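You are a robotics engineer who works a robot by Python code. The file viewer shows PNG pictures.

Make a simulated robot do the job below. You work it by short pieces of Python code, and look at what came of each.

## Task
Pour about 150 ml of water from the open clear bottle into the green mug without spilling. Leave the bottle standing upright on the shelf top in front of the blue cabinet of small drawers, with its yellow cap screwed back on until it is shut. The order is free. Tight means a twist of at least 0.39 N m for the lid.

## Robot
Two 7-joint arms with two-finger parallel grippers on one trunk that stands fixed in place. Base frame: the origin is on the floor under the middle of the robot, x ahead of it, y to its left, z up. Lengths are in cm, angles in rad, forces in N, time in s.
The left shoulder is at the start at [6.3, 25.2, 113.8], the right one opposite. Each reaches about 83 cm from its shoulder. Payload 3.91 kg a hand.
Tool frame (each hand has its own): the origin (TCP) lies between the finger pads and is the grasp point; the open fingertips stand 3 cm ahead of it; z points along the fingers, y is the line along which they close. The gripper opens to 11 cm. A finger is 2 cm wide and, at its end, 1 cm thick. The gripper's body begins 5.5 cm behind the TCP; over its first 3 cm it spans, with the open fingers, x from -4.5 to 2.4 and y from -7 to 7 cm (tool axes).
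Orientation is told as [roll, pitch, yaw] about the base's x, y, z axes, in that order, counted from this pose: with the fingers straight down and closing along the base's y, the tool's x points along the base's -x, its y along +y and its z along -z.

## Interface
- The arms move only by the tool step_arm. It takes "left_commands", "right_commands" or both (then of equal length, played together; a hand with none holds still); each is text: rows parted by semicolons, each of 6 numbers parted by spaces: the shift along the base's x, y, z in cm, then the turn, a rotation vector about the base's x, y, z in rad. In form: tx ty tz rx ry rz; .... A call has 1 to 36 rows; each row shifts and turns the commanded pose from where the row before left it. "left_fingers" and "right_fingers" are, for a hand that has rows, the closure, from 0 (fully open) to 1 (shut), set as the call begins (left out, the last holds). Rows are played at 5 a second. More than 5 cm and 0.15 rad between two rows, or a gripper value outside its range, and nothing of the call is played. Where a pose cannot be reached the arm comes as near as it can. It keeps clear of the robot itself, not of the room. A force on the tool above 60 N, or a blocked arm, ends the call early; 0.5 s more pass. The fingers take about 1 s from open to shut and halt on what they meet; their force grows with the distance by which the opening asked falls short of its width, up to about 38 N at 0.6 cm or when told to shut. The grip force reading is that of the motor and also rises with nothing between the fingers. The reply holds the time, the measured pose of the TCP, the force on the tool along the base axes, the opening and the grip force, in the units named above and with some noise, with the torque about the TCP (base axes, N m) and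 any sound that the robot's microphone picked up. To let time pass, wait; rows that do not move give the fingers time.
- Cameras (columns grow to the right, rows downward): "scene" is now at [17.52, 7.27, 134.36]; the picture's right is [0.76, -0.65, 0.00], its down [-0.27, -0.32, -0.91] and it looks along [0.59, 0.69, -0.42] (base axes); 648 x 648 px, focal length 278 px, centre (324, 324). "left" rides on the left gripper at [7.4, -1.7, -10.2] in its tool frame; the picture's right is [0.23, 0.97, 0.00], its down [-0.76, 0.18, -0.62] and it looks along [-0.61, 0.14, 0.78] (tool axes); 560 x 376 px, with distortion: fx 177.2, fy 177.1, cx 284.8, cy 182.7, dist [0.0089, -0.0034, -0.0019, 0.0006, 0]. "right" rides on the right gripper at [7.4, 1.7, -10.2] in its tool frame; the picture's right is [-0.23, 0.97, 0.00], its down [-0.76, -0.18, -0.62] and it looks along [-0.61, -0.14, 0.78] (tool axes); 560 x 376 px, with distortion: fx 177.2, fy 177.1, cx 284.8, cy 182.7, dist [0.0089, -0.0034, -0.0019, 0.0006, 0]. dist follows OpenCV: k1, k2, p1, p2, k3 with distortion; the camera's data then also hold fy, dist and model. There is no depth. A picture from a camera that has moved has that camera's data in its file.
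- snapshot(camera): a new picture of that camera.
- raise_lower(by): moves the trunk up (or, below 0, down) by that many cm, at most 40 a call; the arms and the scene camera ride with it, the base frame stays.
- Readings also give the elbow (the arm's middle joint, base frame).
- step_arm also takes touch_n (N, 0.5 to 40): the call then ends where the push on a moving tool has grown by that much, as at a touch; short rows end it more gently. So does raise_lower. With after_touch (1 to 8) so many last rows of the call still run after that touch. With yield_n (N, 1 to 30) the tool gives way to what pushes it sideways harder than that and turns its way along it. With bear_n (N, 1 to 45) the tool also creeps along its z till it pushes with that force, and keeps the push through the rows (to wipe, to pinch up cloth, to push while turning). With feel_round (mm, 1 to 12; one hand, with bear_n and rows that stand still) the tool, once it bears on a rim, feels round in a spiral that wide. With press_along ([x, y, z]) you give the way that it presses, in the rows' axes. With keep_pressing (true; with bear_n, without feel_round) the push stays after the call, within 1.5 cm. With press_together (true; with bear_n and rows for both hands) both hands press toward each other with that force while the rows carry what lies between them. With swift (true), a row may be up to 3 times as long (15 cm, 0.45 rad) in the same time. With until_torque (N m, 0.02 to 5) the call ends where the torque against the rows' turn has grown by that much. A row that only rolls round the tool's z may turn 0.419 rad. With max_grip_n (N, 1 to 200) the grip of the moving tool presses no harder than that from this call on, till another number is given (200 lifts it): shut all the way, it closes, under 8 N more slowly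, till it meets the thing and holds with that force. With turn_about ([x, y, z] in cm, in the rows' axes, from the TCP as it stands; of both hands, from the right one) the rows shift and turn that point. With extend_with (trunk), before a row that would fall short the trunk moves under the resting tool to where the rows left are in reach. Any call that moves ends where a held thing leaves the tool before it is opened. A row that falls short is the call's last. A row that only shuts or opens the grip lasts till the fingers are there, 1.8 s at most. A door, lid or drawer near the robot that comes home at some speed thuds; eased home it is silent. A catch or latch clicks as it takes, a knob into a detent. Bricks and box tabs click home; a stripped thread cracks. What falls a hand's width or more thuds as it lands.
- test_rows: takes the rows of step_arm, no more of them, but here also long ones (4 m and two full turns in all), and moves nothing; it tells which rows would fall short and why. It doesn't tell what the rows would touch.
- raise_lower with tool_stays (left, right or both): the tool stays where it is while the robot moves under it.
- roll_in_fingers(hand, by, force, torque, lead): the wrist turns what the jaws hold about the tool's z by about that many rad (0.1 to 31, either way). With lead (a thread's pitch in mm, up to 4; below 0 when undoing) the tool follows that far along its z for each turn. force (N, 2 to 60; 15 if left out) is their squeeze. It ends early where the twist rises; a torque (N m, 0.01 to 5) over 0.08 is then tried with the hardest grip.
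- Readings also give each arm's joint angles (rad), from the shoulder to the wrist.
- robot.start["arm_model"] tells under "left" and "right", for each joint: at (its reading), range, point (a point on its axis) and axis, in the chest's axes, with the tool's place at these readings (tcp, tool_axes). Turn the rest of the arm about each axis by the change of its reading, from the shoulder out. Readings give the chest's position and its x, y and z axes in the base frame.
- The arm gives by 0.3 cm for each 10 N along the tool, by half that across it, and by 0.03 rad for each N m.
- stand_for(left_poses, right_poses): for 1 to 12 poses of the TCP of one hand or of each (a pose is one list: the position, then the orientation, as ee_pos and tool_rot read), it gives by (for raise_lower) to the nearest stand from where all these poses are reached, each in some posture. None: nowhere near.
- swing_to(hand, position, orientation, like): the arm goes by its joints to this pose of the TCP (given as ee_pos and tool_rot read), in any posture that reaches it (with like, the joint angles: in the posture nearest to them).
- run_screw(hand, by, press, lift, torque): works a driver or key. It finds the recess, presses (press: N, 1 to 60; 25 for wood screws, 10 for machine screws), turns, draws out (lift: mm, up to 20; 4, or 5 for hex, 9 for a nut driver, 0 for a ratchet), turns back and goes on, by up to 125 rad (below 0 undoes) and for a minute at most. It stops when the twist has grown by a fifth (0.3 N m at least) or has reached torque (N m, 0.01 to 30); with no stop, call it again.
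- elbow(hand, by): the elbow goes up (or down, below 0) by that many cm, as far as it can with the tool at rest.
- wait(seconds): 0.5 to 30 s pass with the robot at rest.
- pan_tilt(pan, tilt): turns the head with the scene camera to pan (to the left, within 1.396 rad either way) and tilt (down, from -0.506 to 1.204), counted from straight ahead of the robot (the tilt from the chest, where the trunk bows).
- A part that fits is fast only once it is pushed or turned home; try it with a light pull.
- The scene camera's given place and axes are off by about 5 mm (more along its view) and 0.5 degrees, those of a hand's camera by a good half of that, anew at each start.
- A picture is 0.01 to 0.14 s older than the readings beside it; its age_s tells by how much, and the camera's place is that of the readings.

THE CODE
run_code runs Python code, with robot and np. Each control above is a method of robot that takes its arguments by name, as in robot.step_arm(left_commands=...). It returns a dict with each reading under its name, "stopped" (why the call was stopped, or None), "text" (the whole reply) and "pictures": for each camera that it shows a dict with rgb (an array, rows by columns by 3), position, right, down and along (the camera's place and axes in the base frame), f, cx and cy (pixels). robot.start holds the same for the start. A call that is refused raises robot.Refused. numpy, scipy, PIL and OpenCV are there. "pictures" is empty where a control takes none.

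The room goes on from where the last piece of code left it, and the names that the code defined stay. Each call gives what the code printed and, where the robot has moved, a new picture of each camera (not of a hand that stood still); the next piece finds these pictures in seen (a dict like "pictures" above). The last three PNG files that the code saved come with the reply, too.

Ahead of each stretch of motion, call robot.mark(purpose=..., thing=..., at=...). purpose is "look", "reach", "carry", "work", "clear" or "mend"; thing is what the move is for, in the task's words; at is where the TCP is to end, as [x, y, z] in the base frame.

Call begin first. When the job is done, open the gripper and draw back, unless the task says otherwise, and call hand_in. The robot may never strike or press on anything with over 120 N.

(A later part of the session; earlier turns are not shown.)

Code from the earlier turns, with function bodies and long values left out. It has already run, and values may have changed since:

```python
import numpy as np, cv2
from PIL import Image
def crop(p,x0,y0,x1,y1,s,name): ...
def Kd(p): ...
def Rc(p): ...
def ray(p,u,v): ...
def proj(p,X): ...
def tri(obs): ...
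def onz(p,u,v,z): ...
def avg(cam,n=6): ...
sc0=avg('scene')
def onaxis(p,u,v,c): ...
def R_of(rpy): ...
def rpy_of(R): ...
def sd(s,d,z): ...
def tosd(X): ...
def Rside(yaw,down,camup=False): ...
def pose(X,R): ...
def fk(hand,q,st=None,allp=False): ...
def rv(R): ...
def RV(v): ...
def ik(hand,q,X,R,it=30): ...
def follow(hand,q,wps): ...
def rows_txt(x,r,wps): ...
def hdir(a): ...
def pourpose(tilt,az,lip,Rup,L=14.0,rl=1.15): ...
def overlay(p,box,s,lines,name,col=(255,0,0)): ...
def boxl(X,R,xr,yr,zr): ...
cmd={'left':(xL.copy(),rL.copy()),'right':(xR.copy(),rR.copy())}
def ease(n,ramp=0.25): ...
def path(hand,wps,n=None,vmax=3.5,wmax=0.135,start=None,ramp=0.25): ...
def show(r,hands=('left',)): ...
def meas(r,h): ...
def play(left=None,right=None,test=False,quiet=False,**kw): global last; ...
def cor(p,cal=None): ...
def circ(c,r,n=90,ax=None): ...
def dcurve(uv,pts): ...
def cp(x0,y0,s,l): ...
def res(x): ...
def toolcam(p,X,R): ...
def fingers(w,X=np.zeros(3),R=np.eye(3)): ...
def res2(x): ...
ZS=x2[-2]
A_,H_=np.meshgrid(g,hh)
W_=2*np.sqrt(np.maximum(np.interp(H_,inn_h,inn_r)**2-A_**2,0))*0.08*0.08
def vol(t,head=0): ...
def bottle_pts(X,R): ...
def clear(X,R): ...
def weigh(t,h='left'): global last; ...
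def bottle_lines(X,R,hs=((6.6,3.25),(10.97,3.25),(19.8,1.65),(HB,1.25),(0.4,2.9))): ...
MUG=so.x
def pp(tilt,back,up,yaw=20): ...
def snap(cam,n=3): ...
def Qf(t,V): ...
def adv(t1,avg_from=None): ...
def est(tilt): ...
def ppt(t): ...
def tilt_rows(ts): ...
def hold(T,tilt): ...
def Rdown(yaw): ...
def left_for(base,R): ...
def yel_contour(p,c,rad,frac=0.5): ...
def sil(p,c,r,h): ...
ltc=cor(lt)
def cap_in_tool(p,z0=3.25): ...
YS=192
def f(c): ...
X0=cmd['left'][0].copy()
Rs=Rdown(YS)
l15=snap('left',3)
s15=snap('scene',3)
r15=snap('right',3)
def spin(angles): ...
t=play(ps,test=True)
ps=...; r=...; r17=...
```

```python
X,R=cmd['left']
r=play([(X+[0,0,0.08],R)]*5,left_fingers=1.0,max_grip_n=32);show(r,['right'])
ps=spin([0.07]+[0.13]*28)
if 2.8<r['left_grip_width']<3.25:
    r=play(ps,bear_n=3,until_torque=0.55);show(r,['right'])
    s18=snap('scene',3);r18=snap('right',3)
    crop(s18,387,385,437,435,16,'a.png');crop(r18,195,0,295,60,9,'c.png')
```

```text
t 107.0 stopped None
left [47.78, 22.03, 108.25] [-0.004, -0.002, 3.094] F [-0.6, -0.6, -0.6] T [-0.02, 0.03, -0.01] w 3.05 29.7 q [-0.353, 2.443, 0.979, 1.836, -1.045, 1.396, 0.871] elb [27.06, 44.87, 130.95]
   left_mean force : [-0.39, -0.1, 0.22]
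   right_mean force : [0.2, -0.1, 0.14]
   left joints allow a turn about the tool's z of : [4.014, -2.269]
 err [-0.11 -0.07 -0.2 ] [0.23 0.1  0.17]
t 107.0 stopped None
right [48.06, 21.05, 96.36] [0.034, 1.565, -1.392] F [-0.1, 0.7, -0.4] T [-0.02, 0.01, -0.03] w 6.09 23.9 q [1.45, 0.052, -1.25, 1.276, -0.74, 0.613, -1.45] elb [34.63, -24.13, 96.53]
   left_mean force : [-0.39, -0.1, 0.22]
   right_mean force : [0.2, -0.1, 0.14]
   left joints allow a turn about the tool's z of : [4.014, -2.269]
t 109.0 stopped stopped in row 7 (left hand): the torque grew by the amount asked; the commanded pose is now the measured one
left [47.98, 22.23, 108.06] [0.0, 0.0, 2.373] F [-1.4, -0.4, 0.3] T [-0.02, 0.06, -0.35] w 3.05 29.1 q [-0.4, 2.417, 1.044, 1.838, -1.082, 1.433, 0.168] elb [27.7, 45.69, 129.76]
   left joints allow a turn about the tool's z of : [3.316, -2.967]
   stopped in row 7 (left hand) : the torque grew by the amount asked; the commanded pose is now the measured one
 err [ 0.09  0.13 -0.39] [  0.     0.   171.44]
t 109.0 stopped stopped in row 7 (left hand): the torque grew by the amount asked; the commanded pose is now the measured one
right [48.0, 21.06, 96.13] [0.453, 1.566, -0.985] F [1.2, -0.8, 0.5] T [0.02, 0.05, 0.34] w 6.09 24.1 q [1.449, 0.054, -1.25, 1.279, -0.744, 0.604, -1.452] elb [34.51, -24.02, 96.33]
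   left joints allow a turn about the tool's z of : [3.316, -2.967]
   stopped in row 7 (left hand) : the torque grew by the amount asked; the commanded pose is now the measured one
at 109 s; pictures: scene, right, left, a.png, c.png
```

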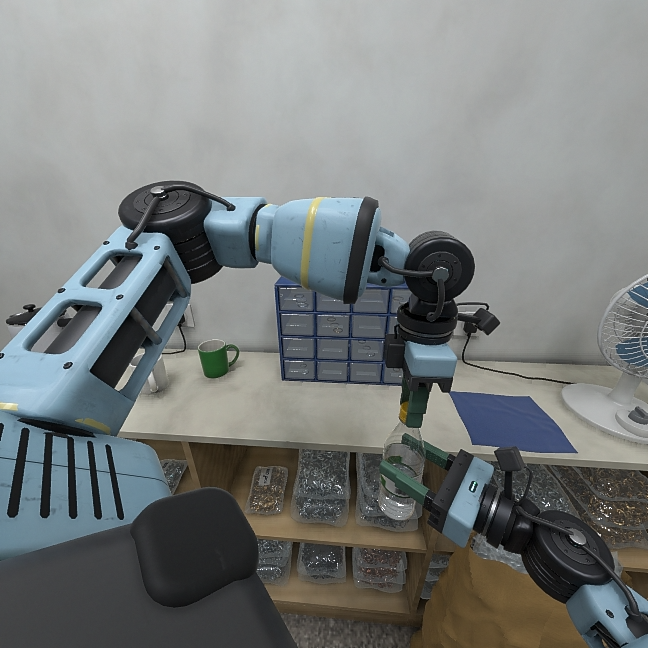

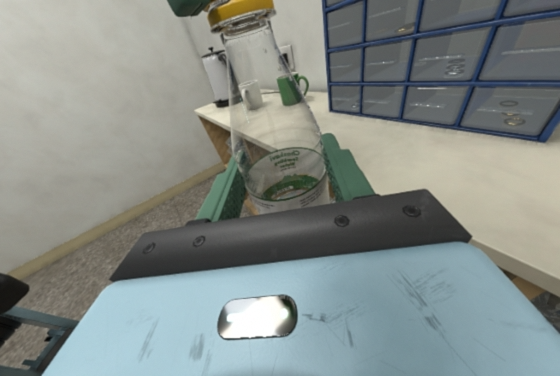

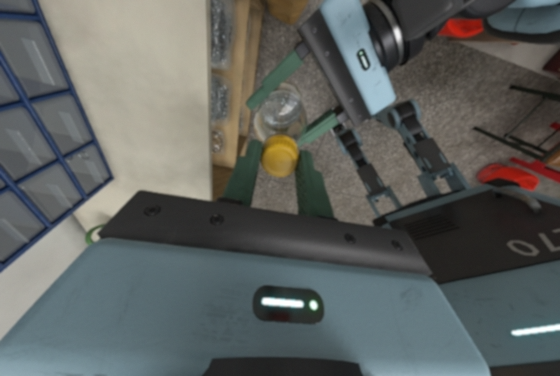

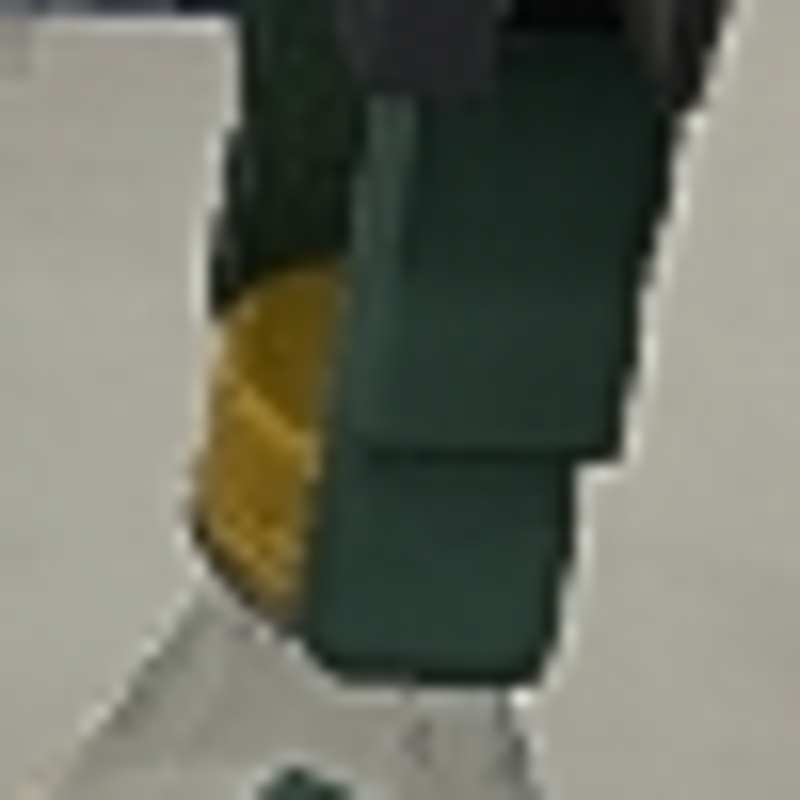

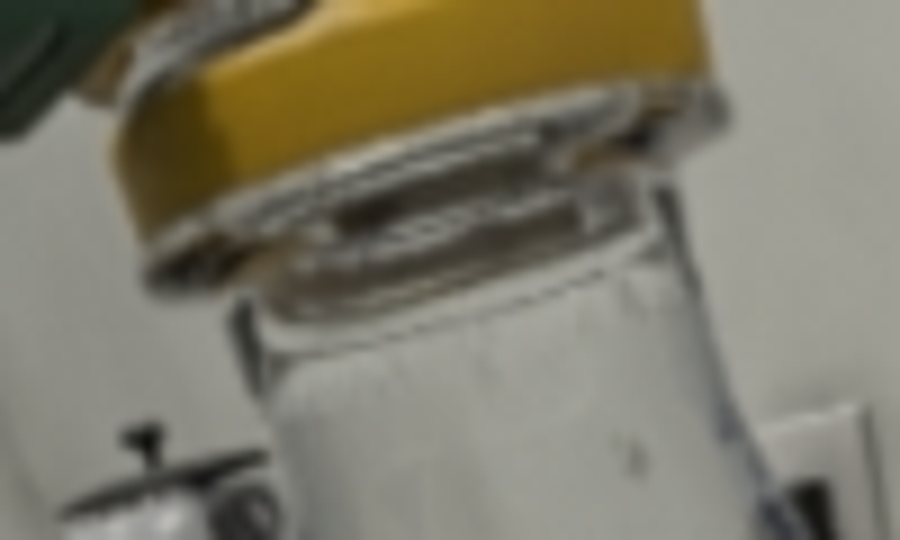

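```python
tot=0
for i,a in enumerate([0.06]+[0.03]*9):
    r=play(spin([a/3]*3),quiet=True);tot+=a
    tz=(r['left_ft_torque'][2]-r['right_ft_torque'][2])/2
    print(round(tot,3),r['left_tool_rot'],r['left_ft_torque'],r['right_ft_torque'],r['left_contact_force'],r['stopped'],[k for k in r if 'sound' in k])
    if tz>=0.52 or r['stopped']: break
s19=snap('scene',3);r19=snap('right',3)
Image.fromarray(np.hstack([cv2.resize(p['rgb'][0:215,190:350],None,fx=4,fy=4,interpolation=cv2.INTER_CUBIC) for p in (r17,r19)])).save('a.png')
```

```text
0.06 [-0.002, 0.002, 2.338] [-0.02, -0.03, 0.36] [-0.07, -0.04, -0.36] [-0.4, -0.3, 0.2] None []
0.09 [-0.005, 0.003, 2.314] [0.04, -0.07, 0.69] [0.07, -0.11, -0.71] [1.3, 1.4, -0.3] None []
at 111 s; pictures: scene, right, left, a.png
```

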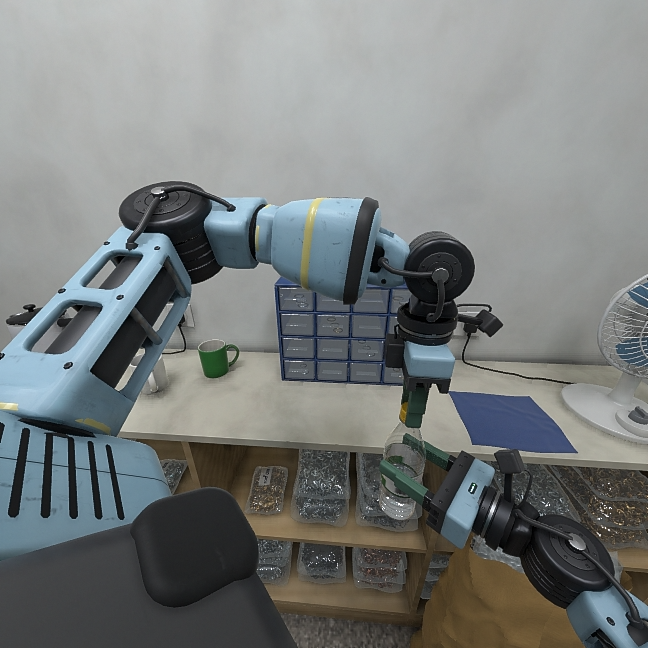

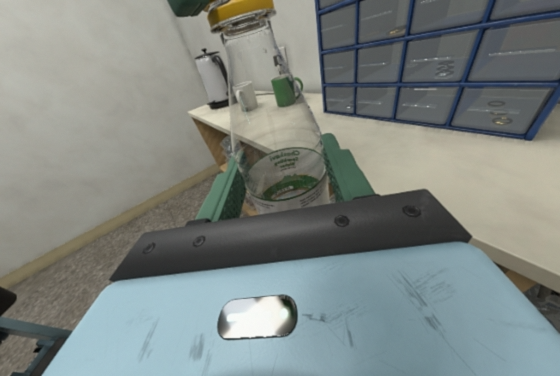

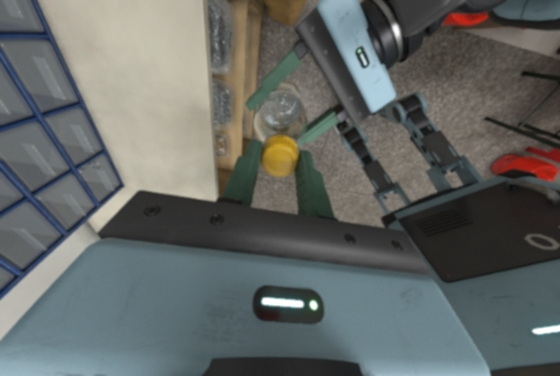

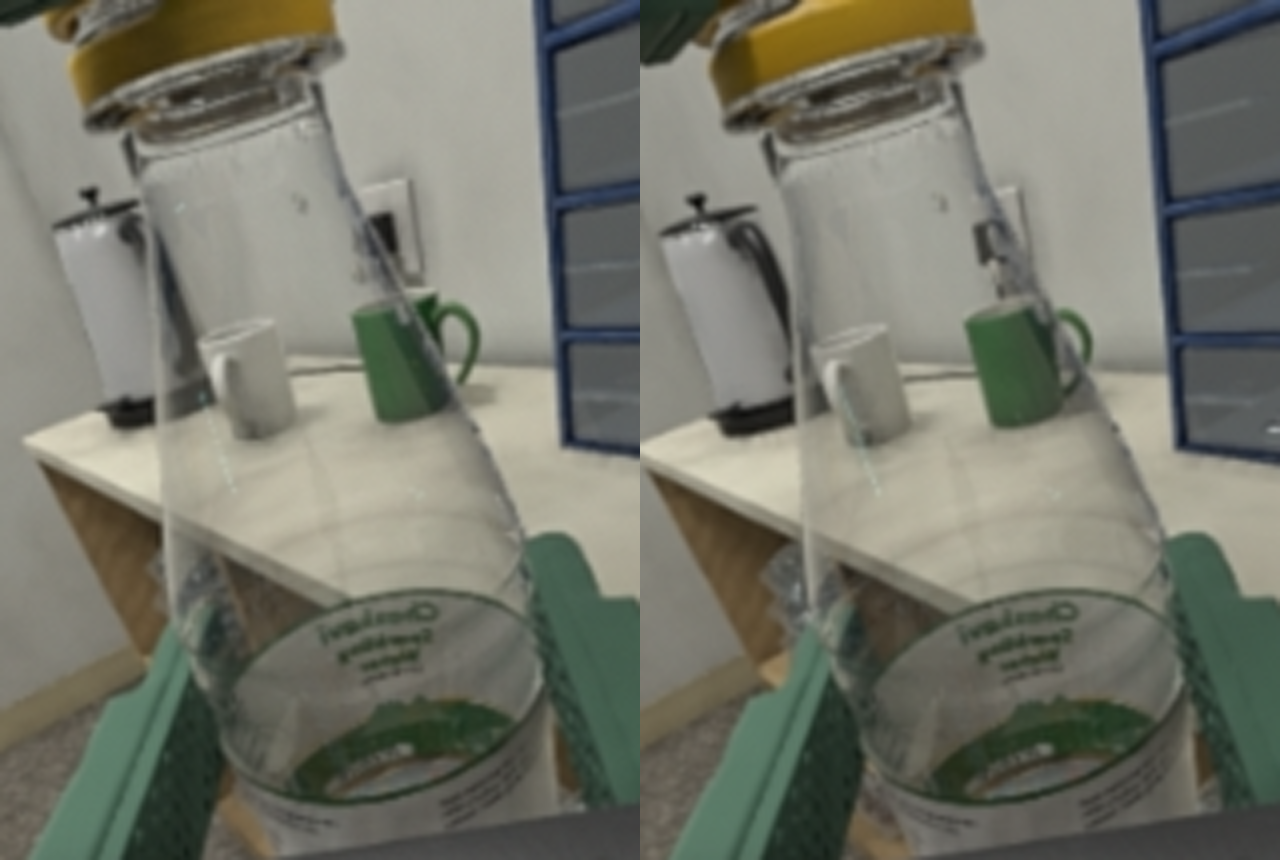

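```python
X,R=cmd['left']
PL=sd(2.5,77.3,107.35)
psl=path('left',[(X+hdir(98)*7+[0,0,2.6],Rdown(122)),(sd(4,71,110.8),Rdown(62)),(PL+[0,0,1.3],Rdown(45))],vmax=2.6,wmax=0.13)
t=play(psl+[(PL-[0,0,0.6],Rdown(45)),(PL+[-2,-2,5],Rdown(45)),(sd(-3,62,118),Rdown(45))],test=True);print(len(psl),t)
if 'every row' in t:
    robot.mark(purpose='clear',thing='clear bottle',at=list(map(float,cmd['right'][0])))
    r=play(None,[cmd['right']],right_fingers=0.1);show(r)
    if 2.8<r['left_grip_width']<3.2 and r['right_grip_width']>9 and not r['stopped']:
        robot.mark(purpose='carry',thing='clear bottle',at=list(map(float,PL)))
        r=play(psl)
        s20=snap('scene',3);r20=snap('right',3);l20=snap('left',2);m20=meas(r,'left')
        L=[circ(m20[0]-[0,0,a],b) for a,b in((3.2,1.55),(12.25,3.2),(16.8,3.2),(23.1,2.9))]
        overlay(s20,(290,305,350,410),9,L,'a.png')
        c_=proj(r20,m20[0]-[0,0,12])[0].astype(int);print(c_)
        overlay(r20,(c_[0]-45,max(0,c_[1]-70),c_[0]+45,c_[1]+55),8,L,'b.png')
```

```text
18 every row is in reach
t 111.4 stopped None
right [48.01, 21.09, 96.3] [0.55, 1.563, -0.897] F [-0.6, 0.5, 0.4] T [-0.01, -0.01, 0.04] w 9.88 0.0 q [1.449, 0.059, -1.255, 1.29, -0.749, 0.585, -1.445] elb [34.75, -24.16, 96.18]
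   left_mean force : [0.45, 0.79, 0.04]
   right_mean force : [-0.53, -0.53, -0.68]
   right joints allow a turn about the tool's z of : [5.585, -1.745]
 err [-0.07 -0.18 -0.28] [-0.35 -0.28 -0.91]
t 111.4 stopped None
left [47.83, 22.14, 108.07] [-0.003, 0.0, 2.294] F [-0.5, 0.1, -0.4] T [0.0, -0.01, -0.01] w 3.05 29.4 q [-0.407, 2.416, 1.049, 1.838, -1.087, 1.433, 0.094] elb [27.29, 45.79, 129.95]
   left_mean force : [0.45, 0.79, 0.04]
   right_mean force : [-0.53, -0.53, -0.68]
   right joints allow a turn about the tool's z of : [5.585, -1.745]
t 115.5 stopped None
left [56.35, 52.97, 108.67] [-0.003, -0.005, 0.798] F [-0.1, 0.8, -1.6] T [0.02, -0.01, 0.0] w 3.05 29.8 q [-0.579, 2.196, 1.08, 1.028, -1.29, 1.676, -2.321] elb [25.73, 50.67, 123.44]
   left joints allow a turn about the tool's z of : [0.698, -5.411]
 err [-0.08  0.08  0.02] [ 0.08 -0.32  0.72]
[345  65]
at 116 s; pictures: scene, right, left, a.png, b.png
```

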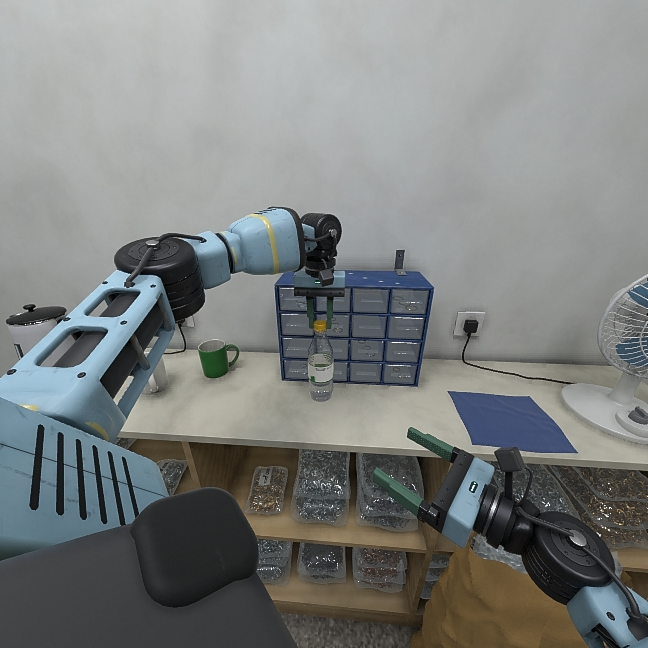

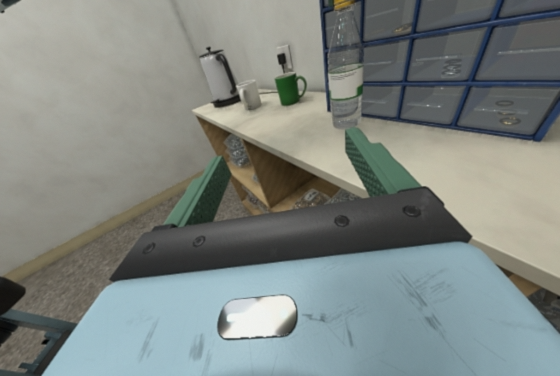

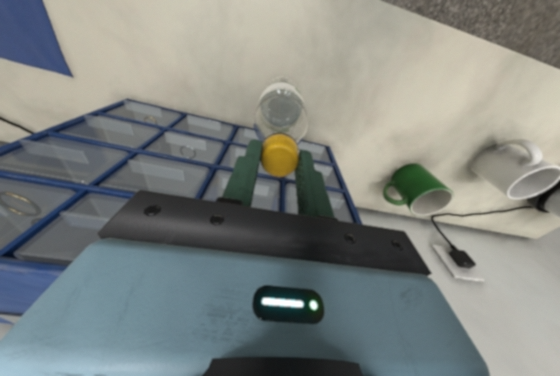

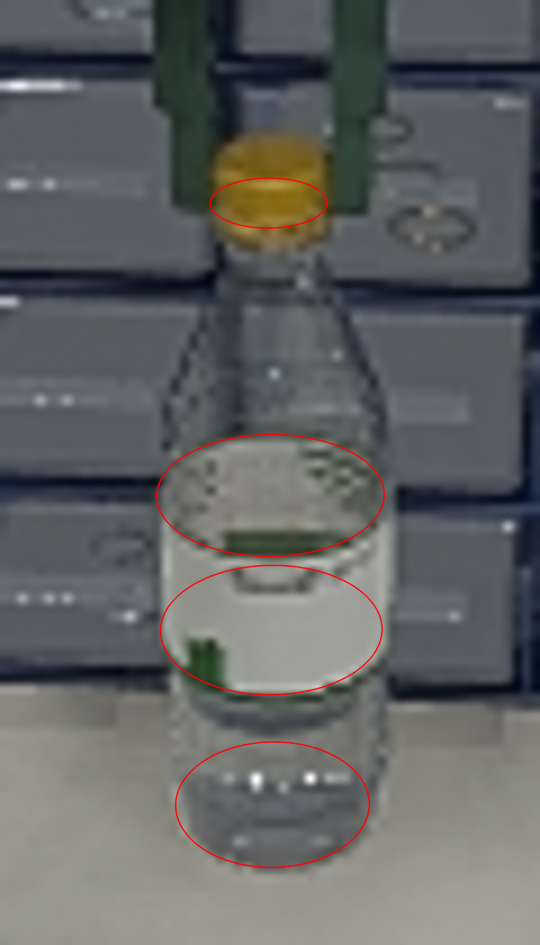

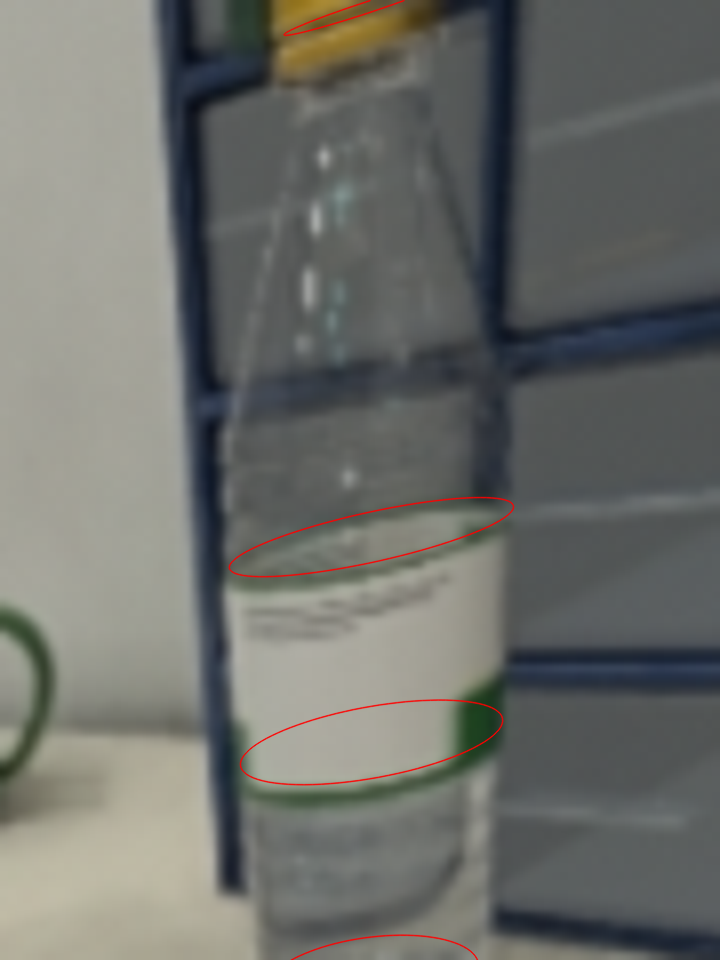

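```python
X,R=cmd['left']
r=play([(X-[0,0,z],R) for z in np.arange(0.16,2.0,0.16)],touch_n=2.5)
print(weigh(1.0))
s21=snap('scene',2);r21=snap('right',2)
crop(s21,290,305,350,415,8,'a.png');crop(r21,260,50,400,150,7,'b.png')
```

```text
t 118.2 stopped stopped in row 10 (left hand): the force on the tool changed by as much as was asked; the commanded pose now lies on the row's line, as far along as the tool got
left [56.16, 52.71, 107.38] [-0.003, -0.005, 0.799] F [0.5, -0.6, -1.5] T [0.0, 0.04, 0.0] w 3.05 29.7 q [-0.595, 2.183, 1.068, 1.052, -1.29, 1.646, -2.311] elb [25.77, 50.95, 122.77]
   left joints allow a turn about the tool's z of : [0.698, -5.411]
   stopped in row 10 (left hand) : the force on the tool changed by as much as was asked; the commanded pose now lies on the row's line, as far along as the tool got
 err [-0.27 -0.18  0.65] [ 0.08 -0.32  0.78]
[-0.14 -0.32 -2.05]
at 119 s; pictures: scene, left, a.png, b.png
```

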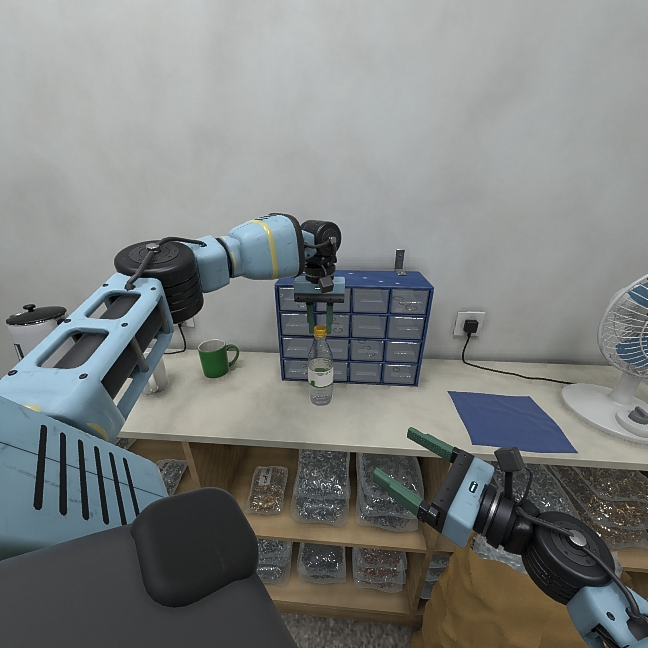

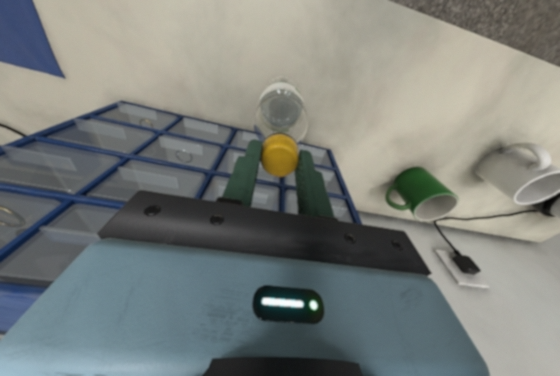

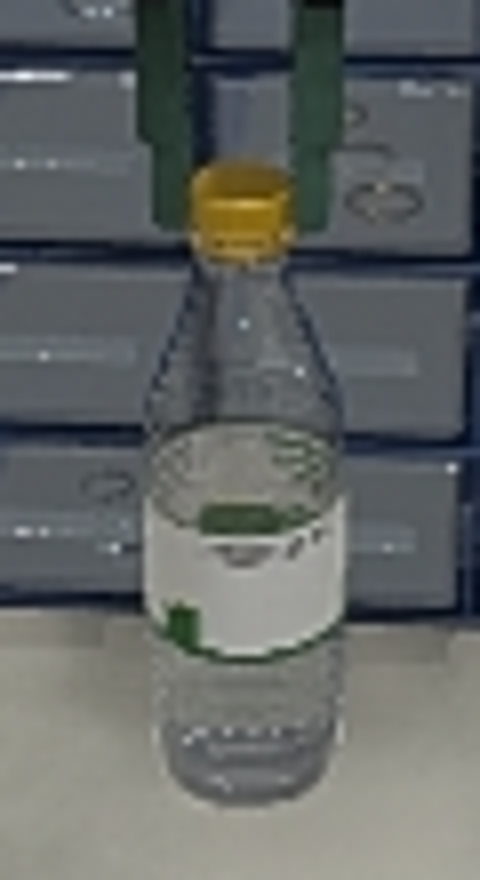

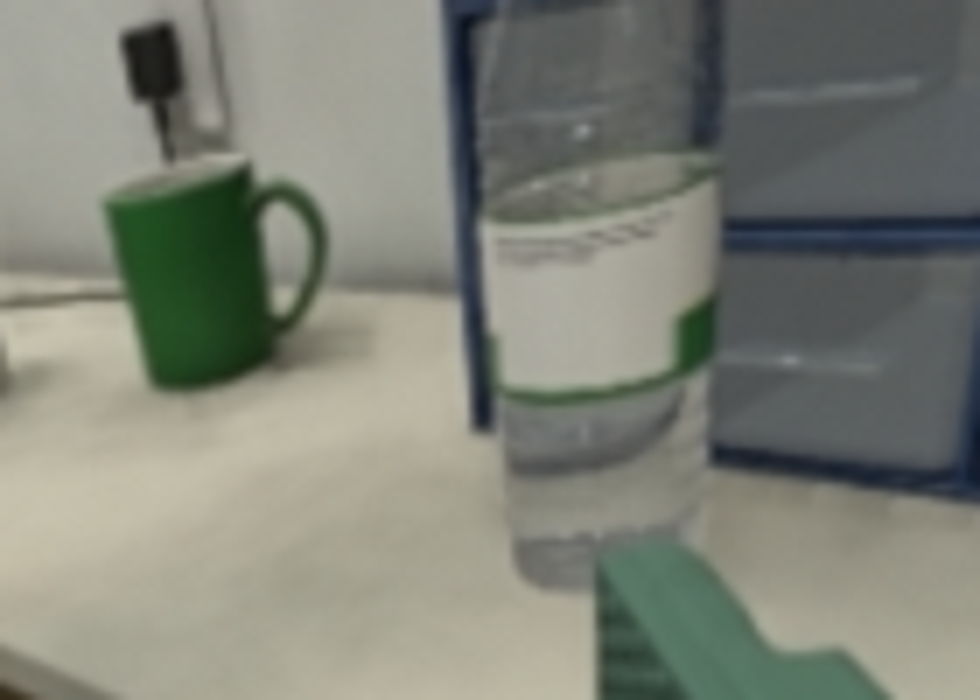

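```python
X,R=cmd['left']
r=play([(X-[0,0,0.07],R),(X-[0,0,0.14],R),(X-[0,0,0.14],R),(X-[0,0,0.14],R)])
X,R=cmd['left'];E=sd(-11,65,120)
psl=path('left',[(X+[-1.2,-1.2,4.5],R),(E,Rdown(35))],vmax=2.6)
t=play(psl,test=True);print(t)
if 'every row' in t:
    robot.mark(purpose='clear',thing='clear bottle',at=list(map(float,E)))
    r=play([cmd['left']],left_fingers=0.4)
    if r['left_grip_width']>5.5:
        r=play(psl,left_fingers=0.0)
        s22=snap('scene',5);r22=snap('right',5);l22=snap('left',5)
        crop(s22,180,305,350,420,6,'a.png');crop(r22,300,0,400,140,7,'b.png')
        c_=proj(l22,MUG[:3])[0].astype(int);print(c_)
        crop(l22,c_[0]-70,c_[1]-65,c_[0]+50,c_[1]+35,8,'c.png')
```

```text
t 120.3 stopped None
left [56.21, 52.69, 107.36] [-0.001, -0.003, 0.798] F [1.3, 0.2, 2.4] T [0.08, -0.12, -0.02] w 3.05 29.0 q [-0.597, 2.187, 1.068, 1.045, -1.286, 1.646, -2.314] elb [25.57, 50.82, 122.95]
   left_mean force : [0.29, 0.26, 2.03]
   right_mean force : [0.23, 0.03, -0.03]
   left joints allow a turn about the tool's z of : [0.698, -5.411]
 err [ 0.05 -0.02  0.12] [-0.    0.16 -0.06]
every row is in reach
t 121.7 stopped None
left [56.29, 52.91, 107.42] [-0.003, 0.0, 0.797] F [0.4, 0.4, 0.5] T [-0.03, -0.03, 0.0] w 6.64 0.1 q [-0.599, 2.189, 1.066, 1.038, -1.283, 1.649, -2.32] elb [25.64, 50.79, 122.9]
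   left_mean force : [-0.13, -0.42, -0.53]
   right_mean force : [0.19, -0.03, -0.12]
   left joints allow a turn about the tool's z of : [0.698, -5.411]
 err [0.13 0.2  0.18] [-0.21  0.2  -0.11]
t 124.5 stopped None
left [38.22, 53.77, 120.02] [0.0, 0.0, 0.61] F [-0.2, -0.4, 0.1] T [0.01, 0.0, 0.0] w 10.92 0.0 q [0.349, 1.906, 0.545, 1.567, -1.208, 1.97, -2.347] elb [10.59, 55.86, 125.96]
   left joints allow a turn about the tool's z of : [0.524, -5.76]
 err [0.04 0.03 0.02] [-0.    0.   -0.05]
[351 187]
at 124 s; pictures: scene, left, a.png, b.png, c.png
```

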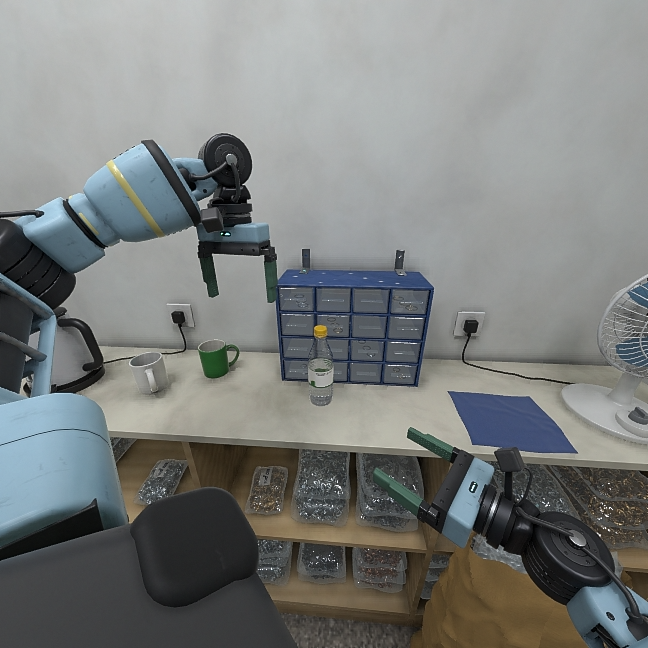

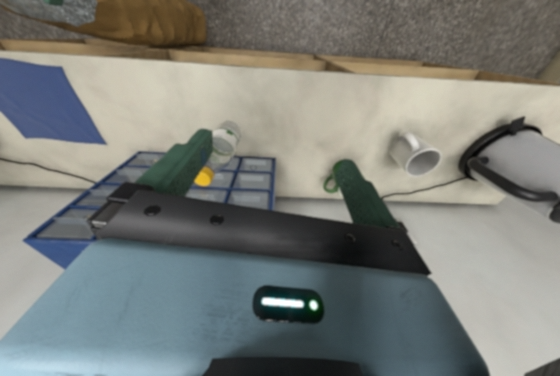

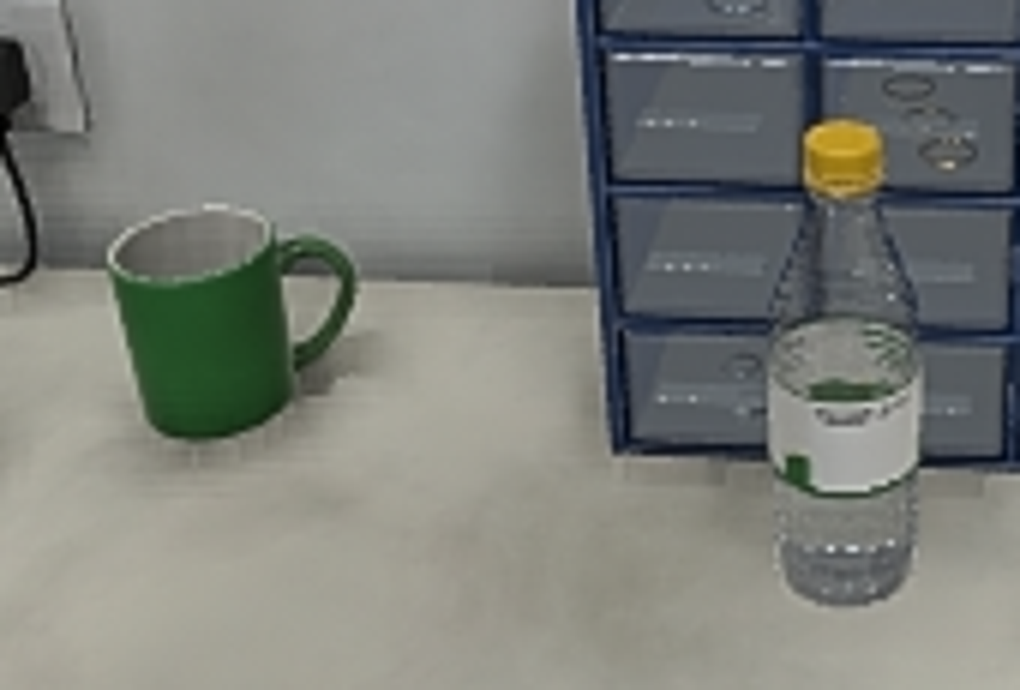

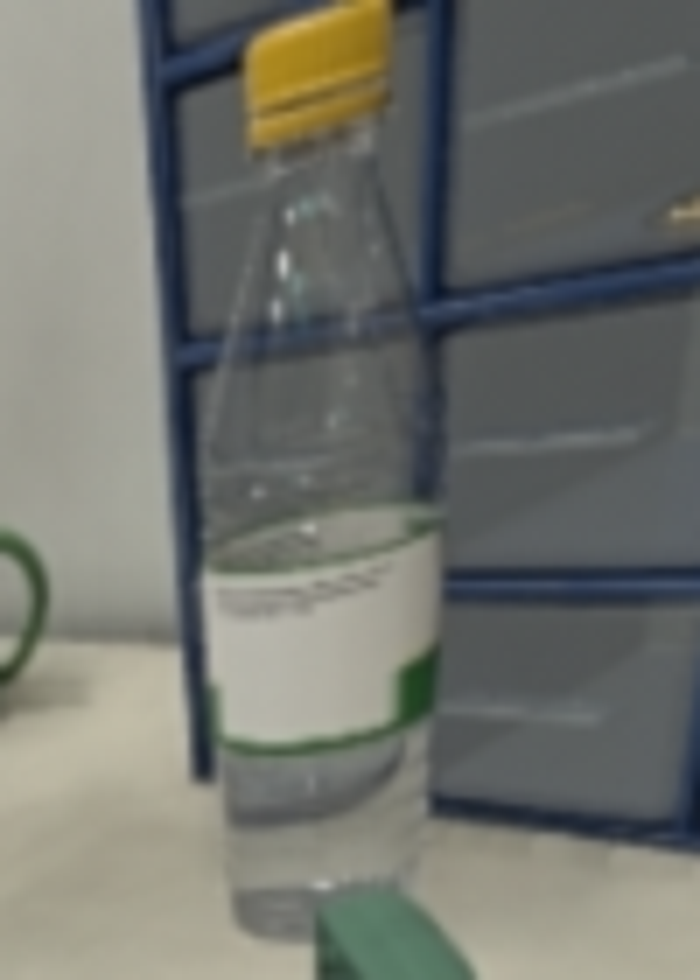

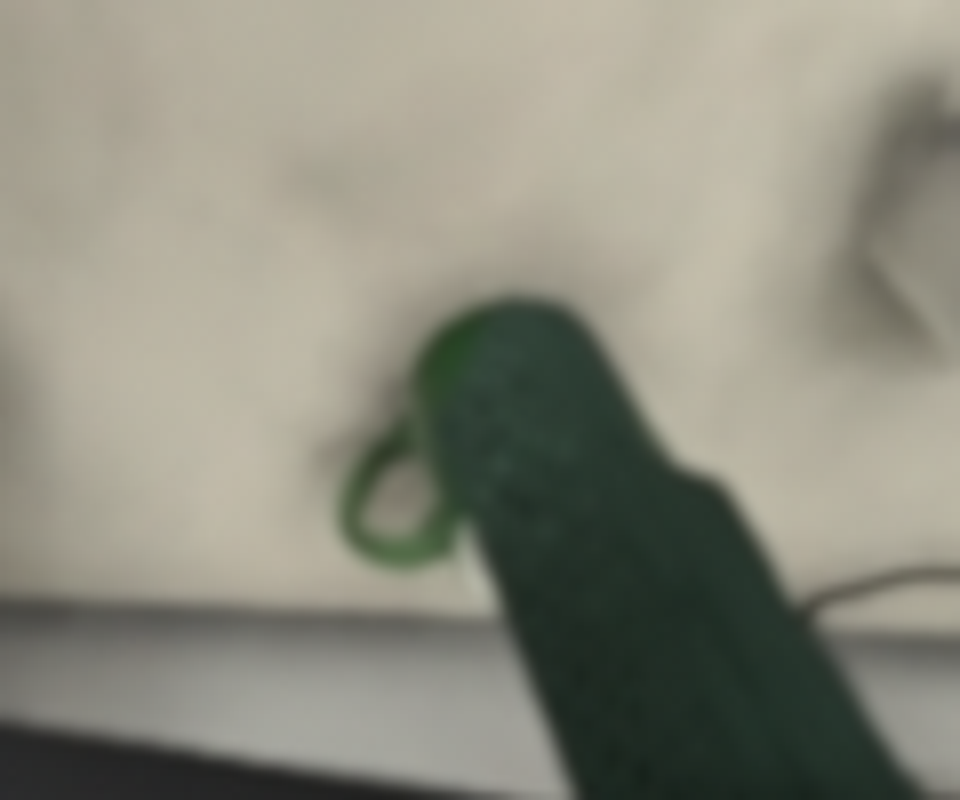

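```python
im=l20['rgb'][150:230,370:470].astype(float);im=np.clip((im-70)*2.2,0,255).astype(np.uint8)
Image.fromarray(im).resize((1000,800),Image.BICUBIC).save('a.png')
Image.fromarray(np.vstack([cv2.resize(p['rgb'][315:445,110:440],None,fx=3,fy=3,interpolation=cv2.INTER_CUBIC) for p in (sc0,s22)])).save('b.png')
c=np.array([56.25,52.7])
overlay(r22,(315,60,380,140),11,[circ([*c,ZS+5.4],3.15)],'c.png')
print([(h,round(W_[H_<h].sum())) for h in (5,5.4,5.8,10.5,10.7)])
```

```text
[(5, 144), (5.4, 156), (5.8, 169), (10.5, 316), (10.7, 323)]
at 124 s; pictures: a.png, b.png, c.png
```

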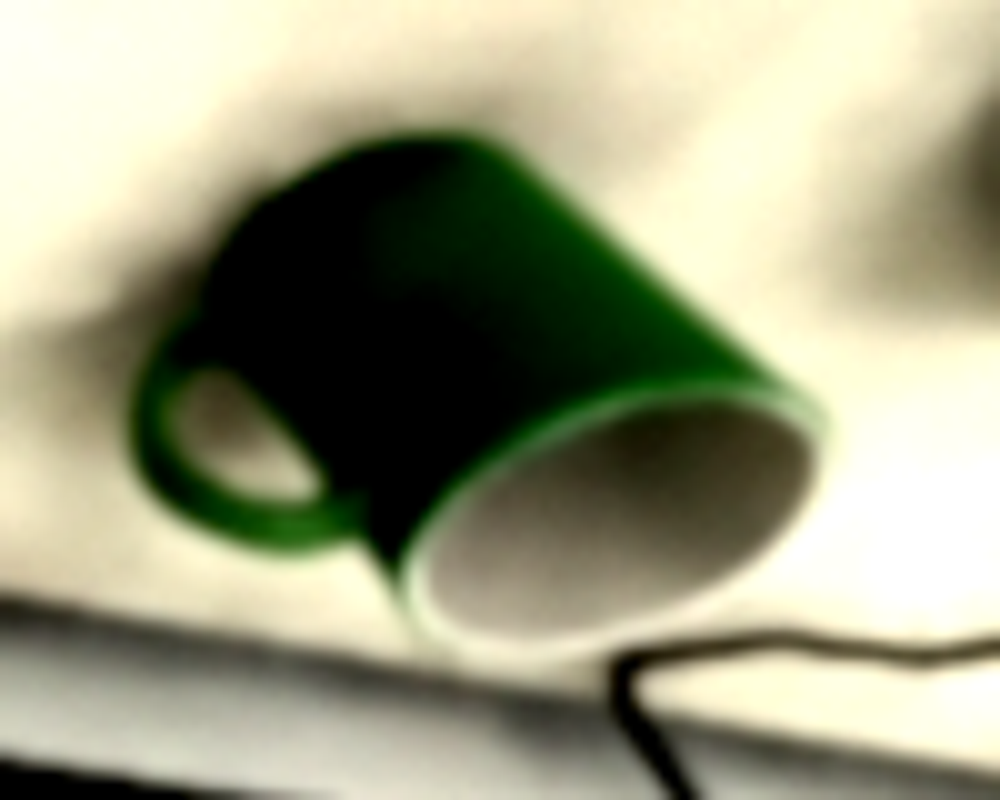

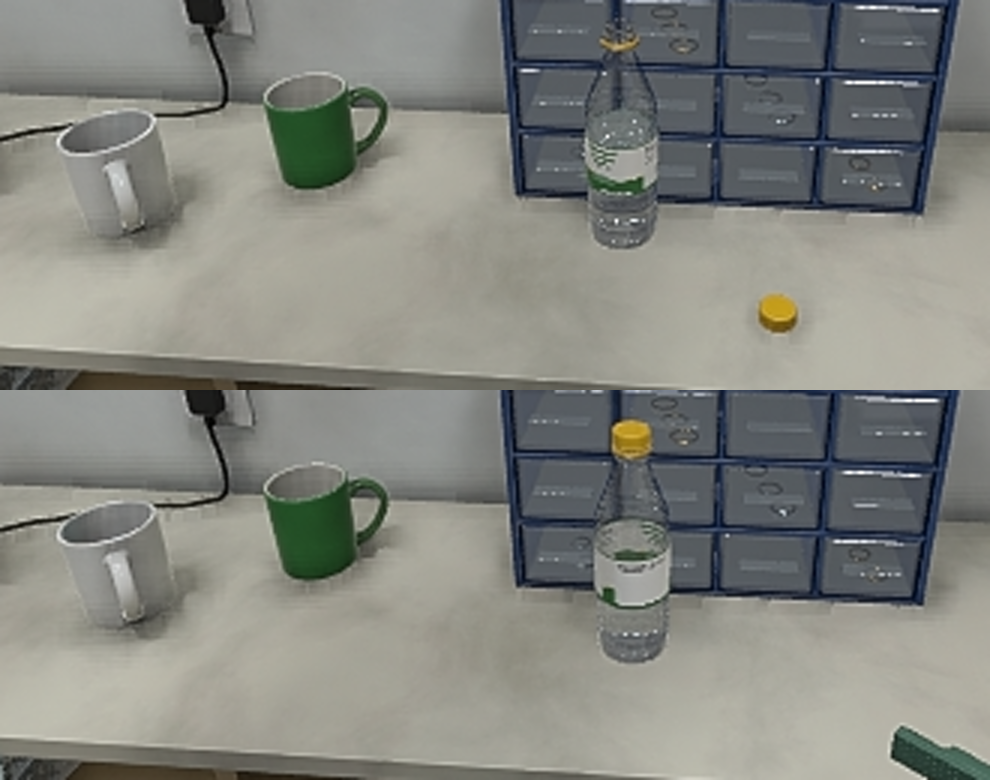

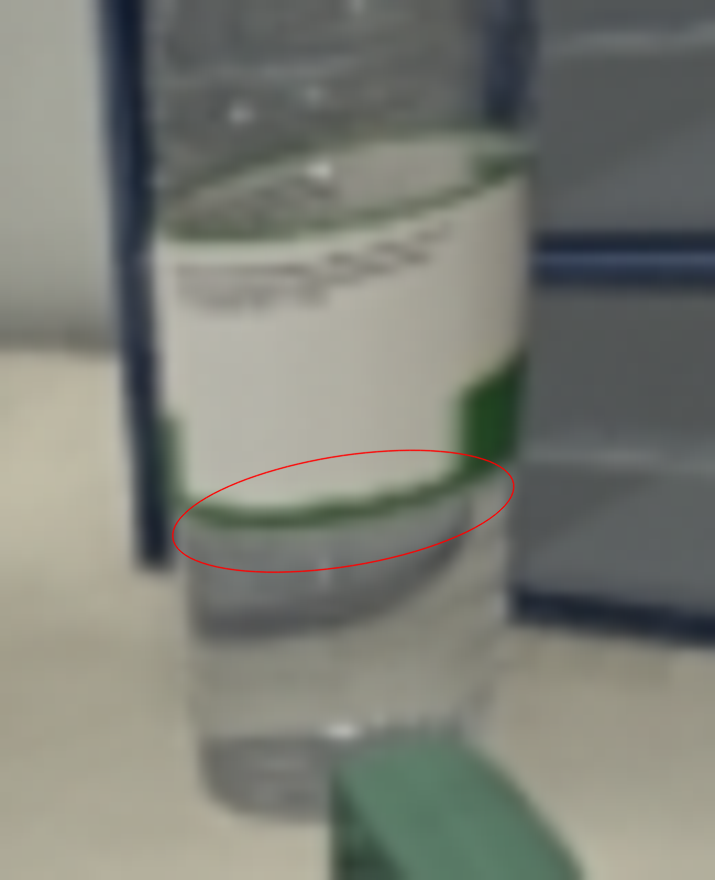

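Request:
hand_in()

```text
Handed in.
```

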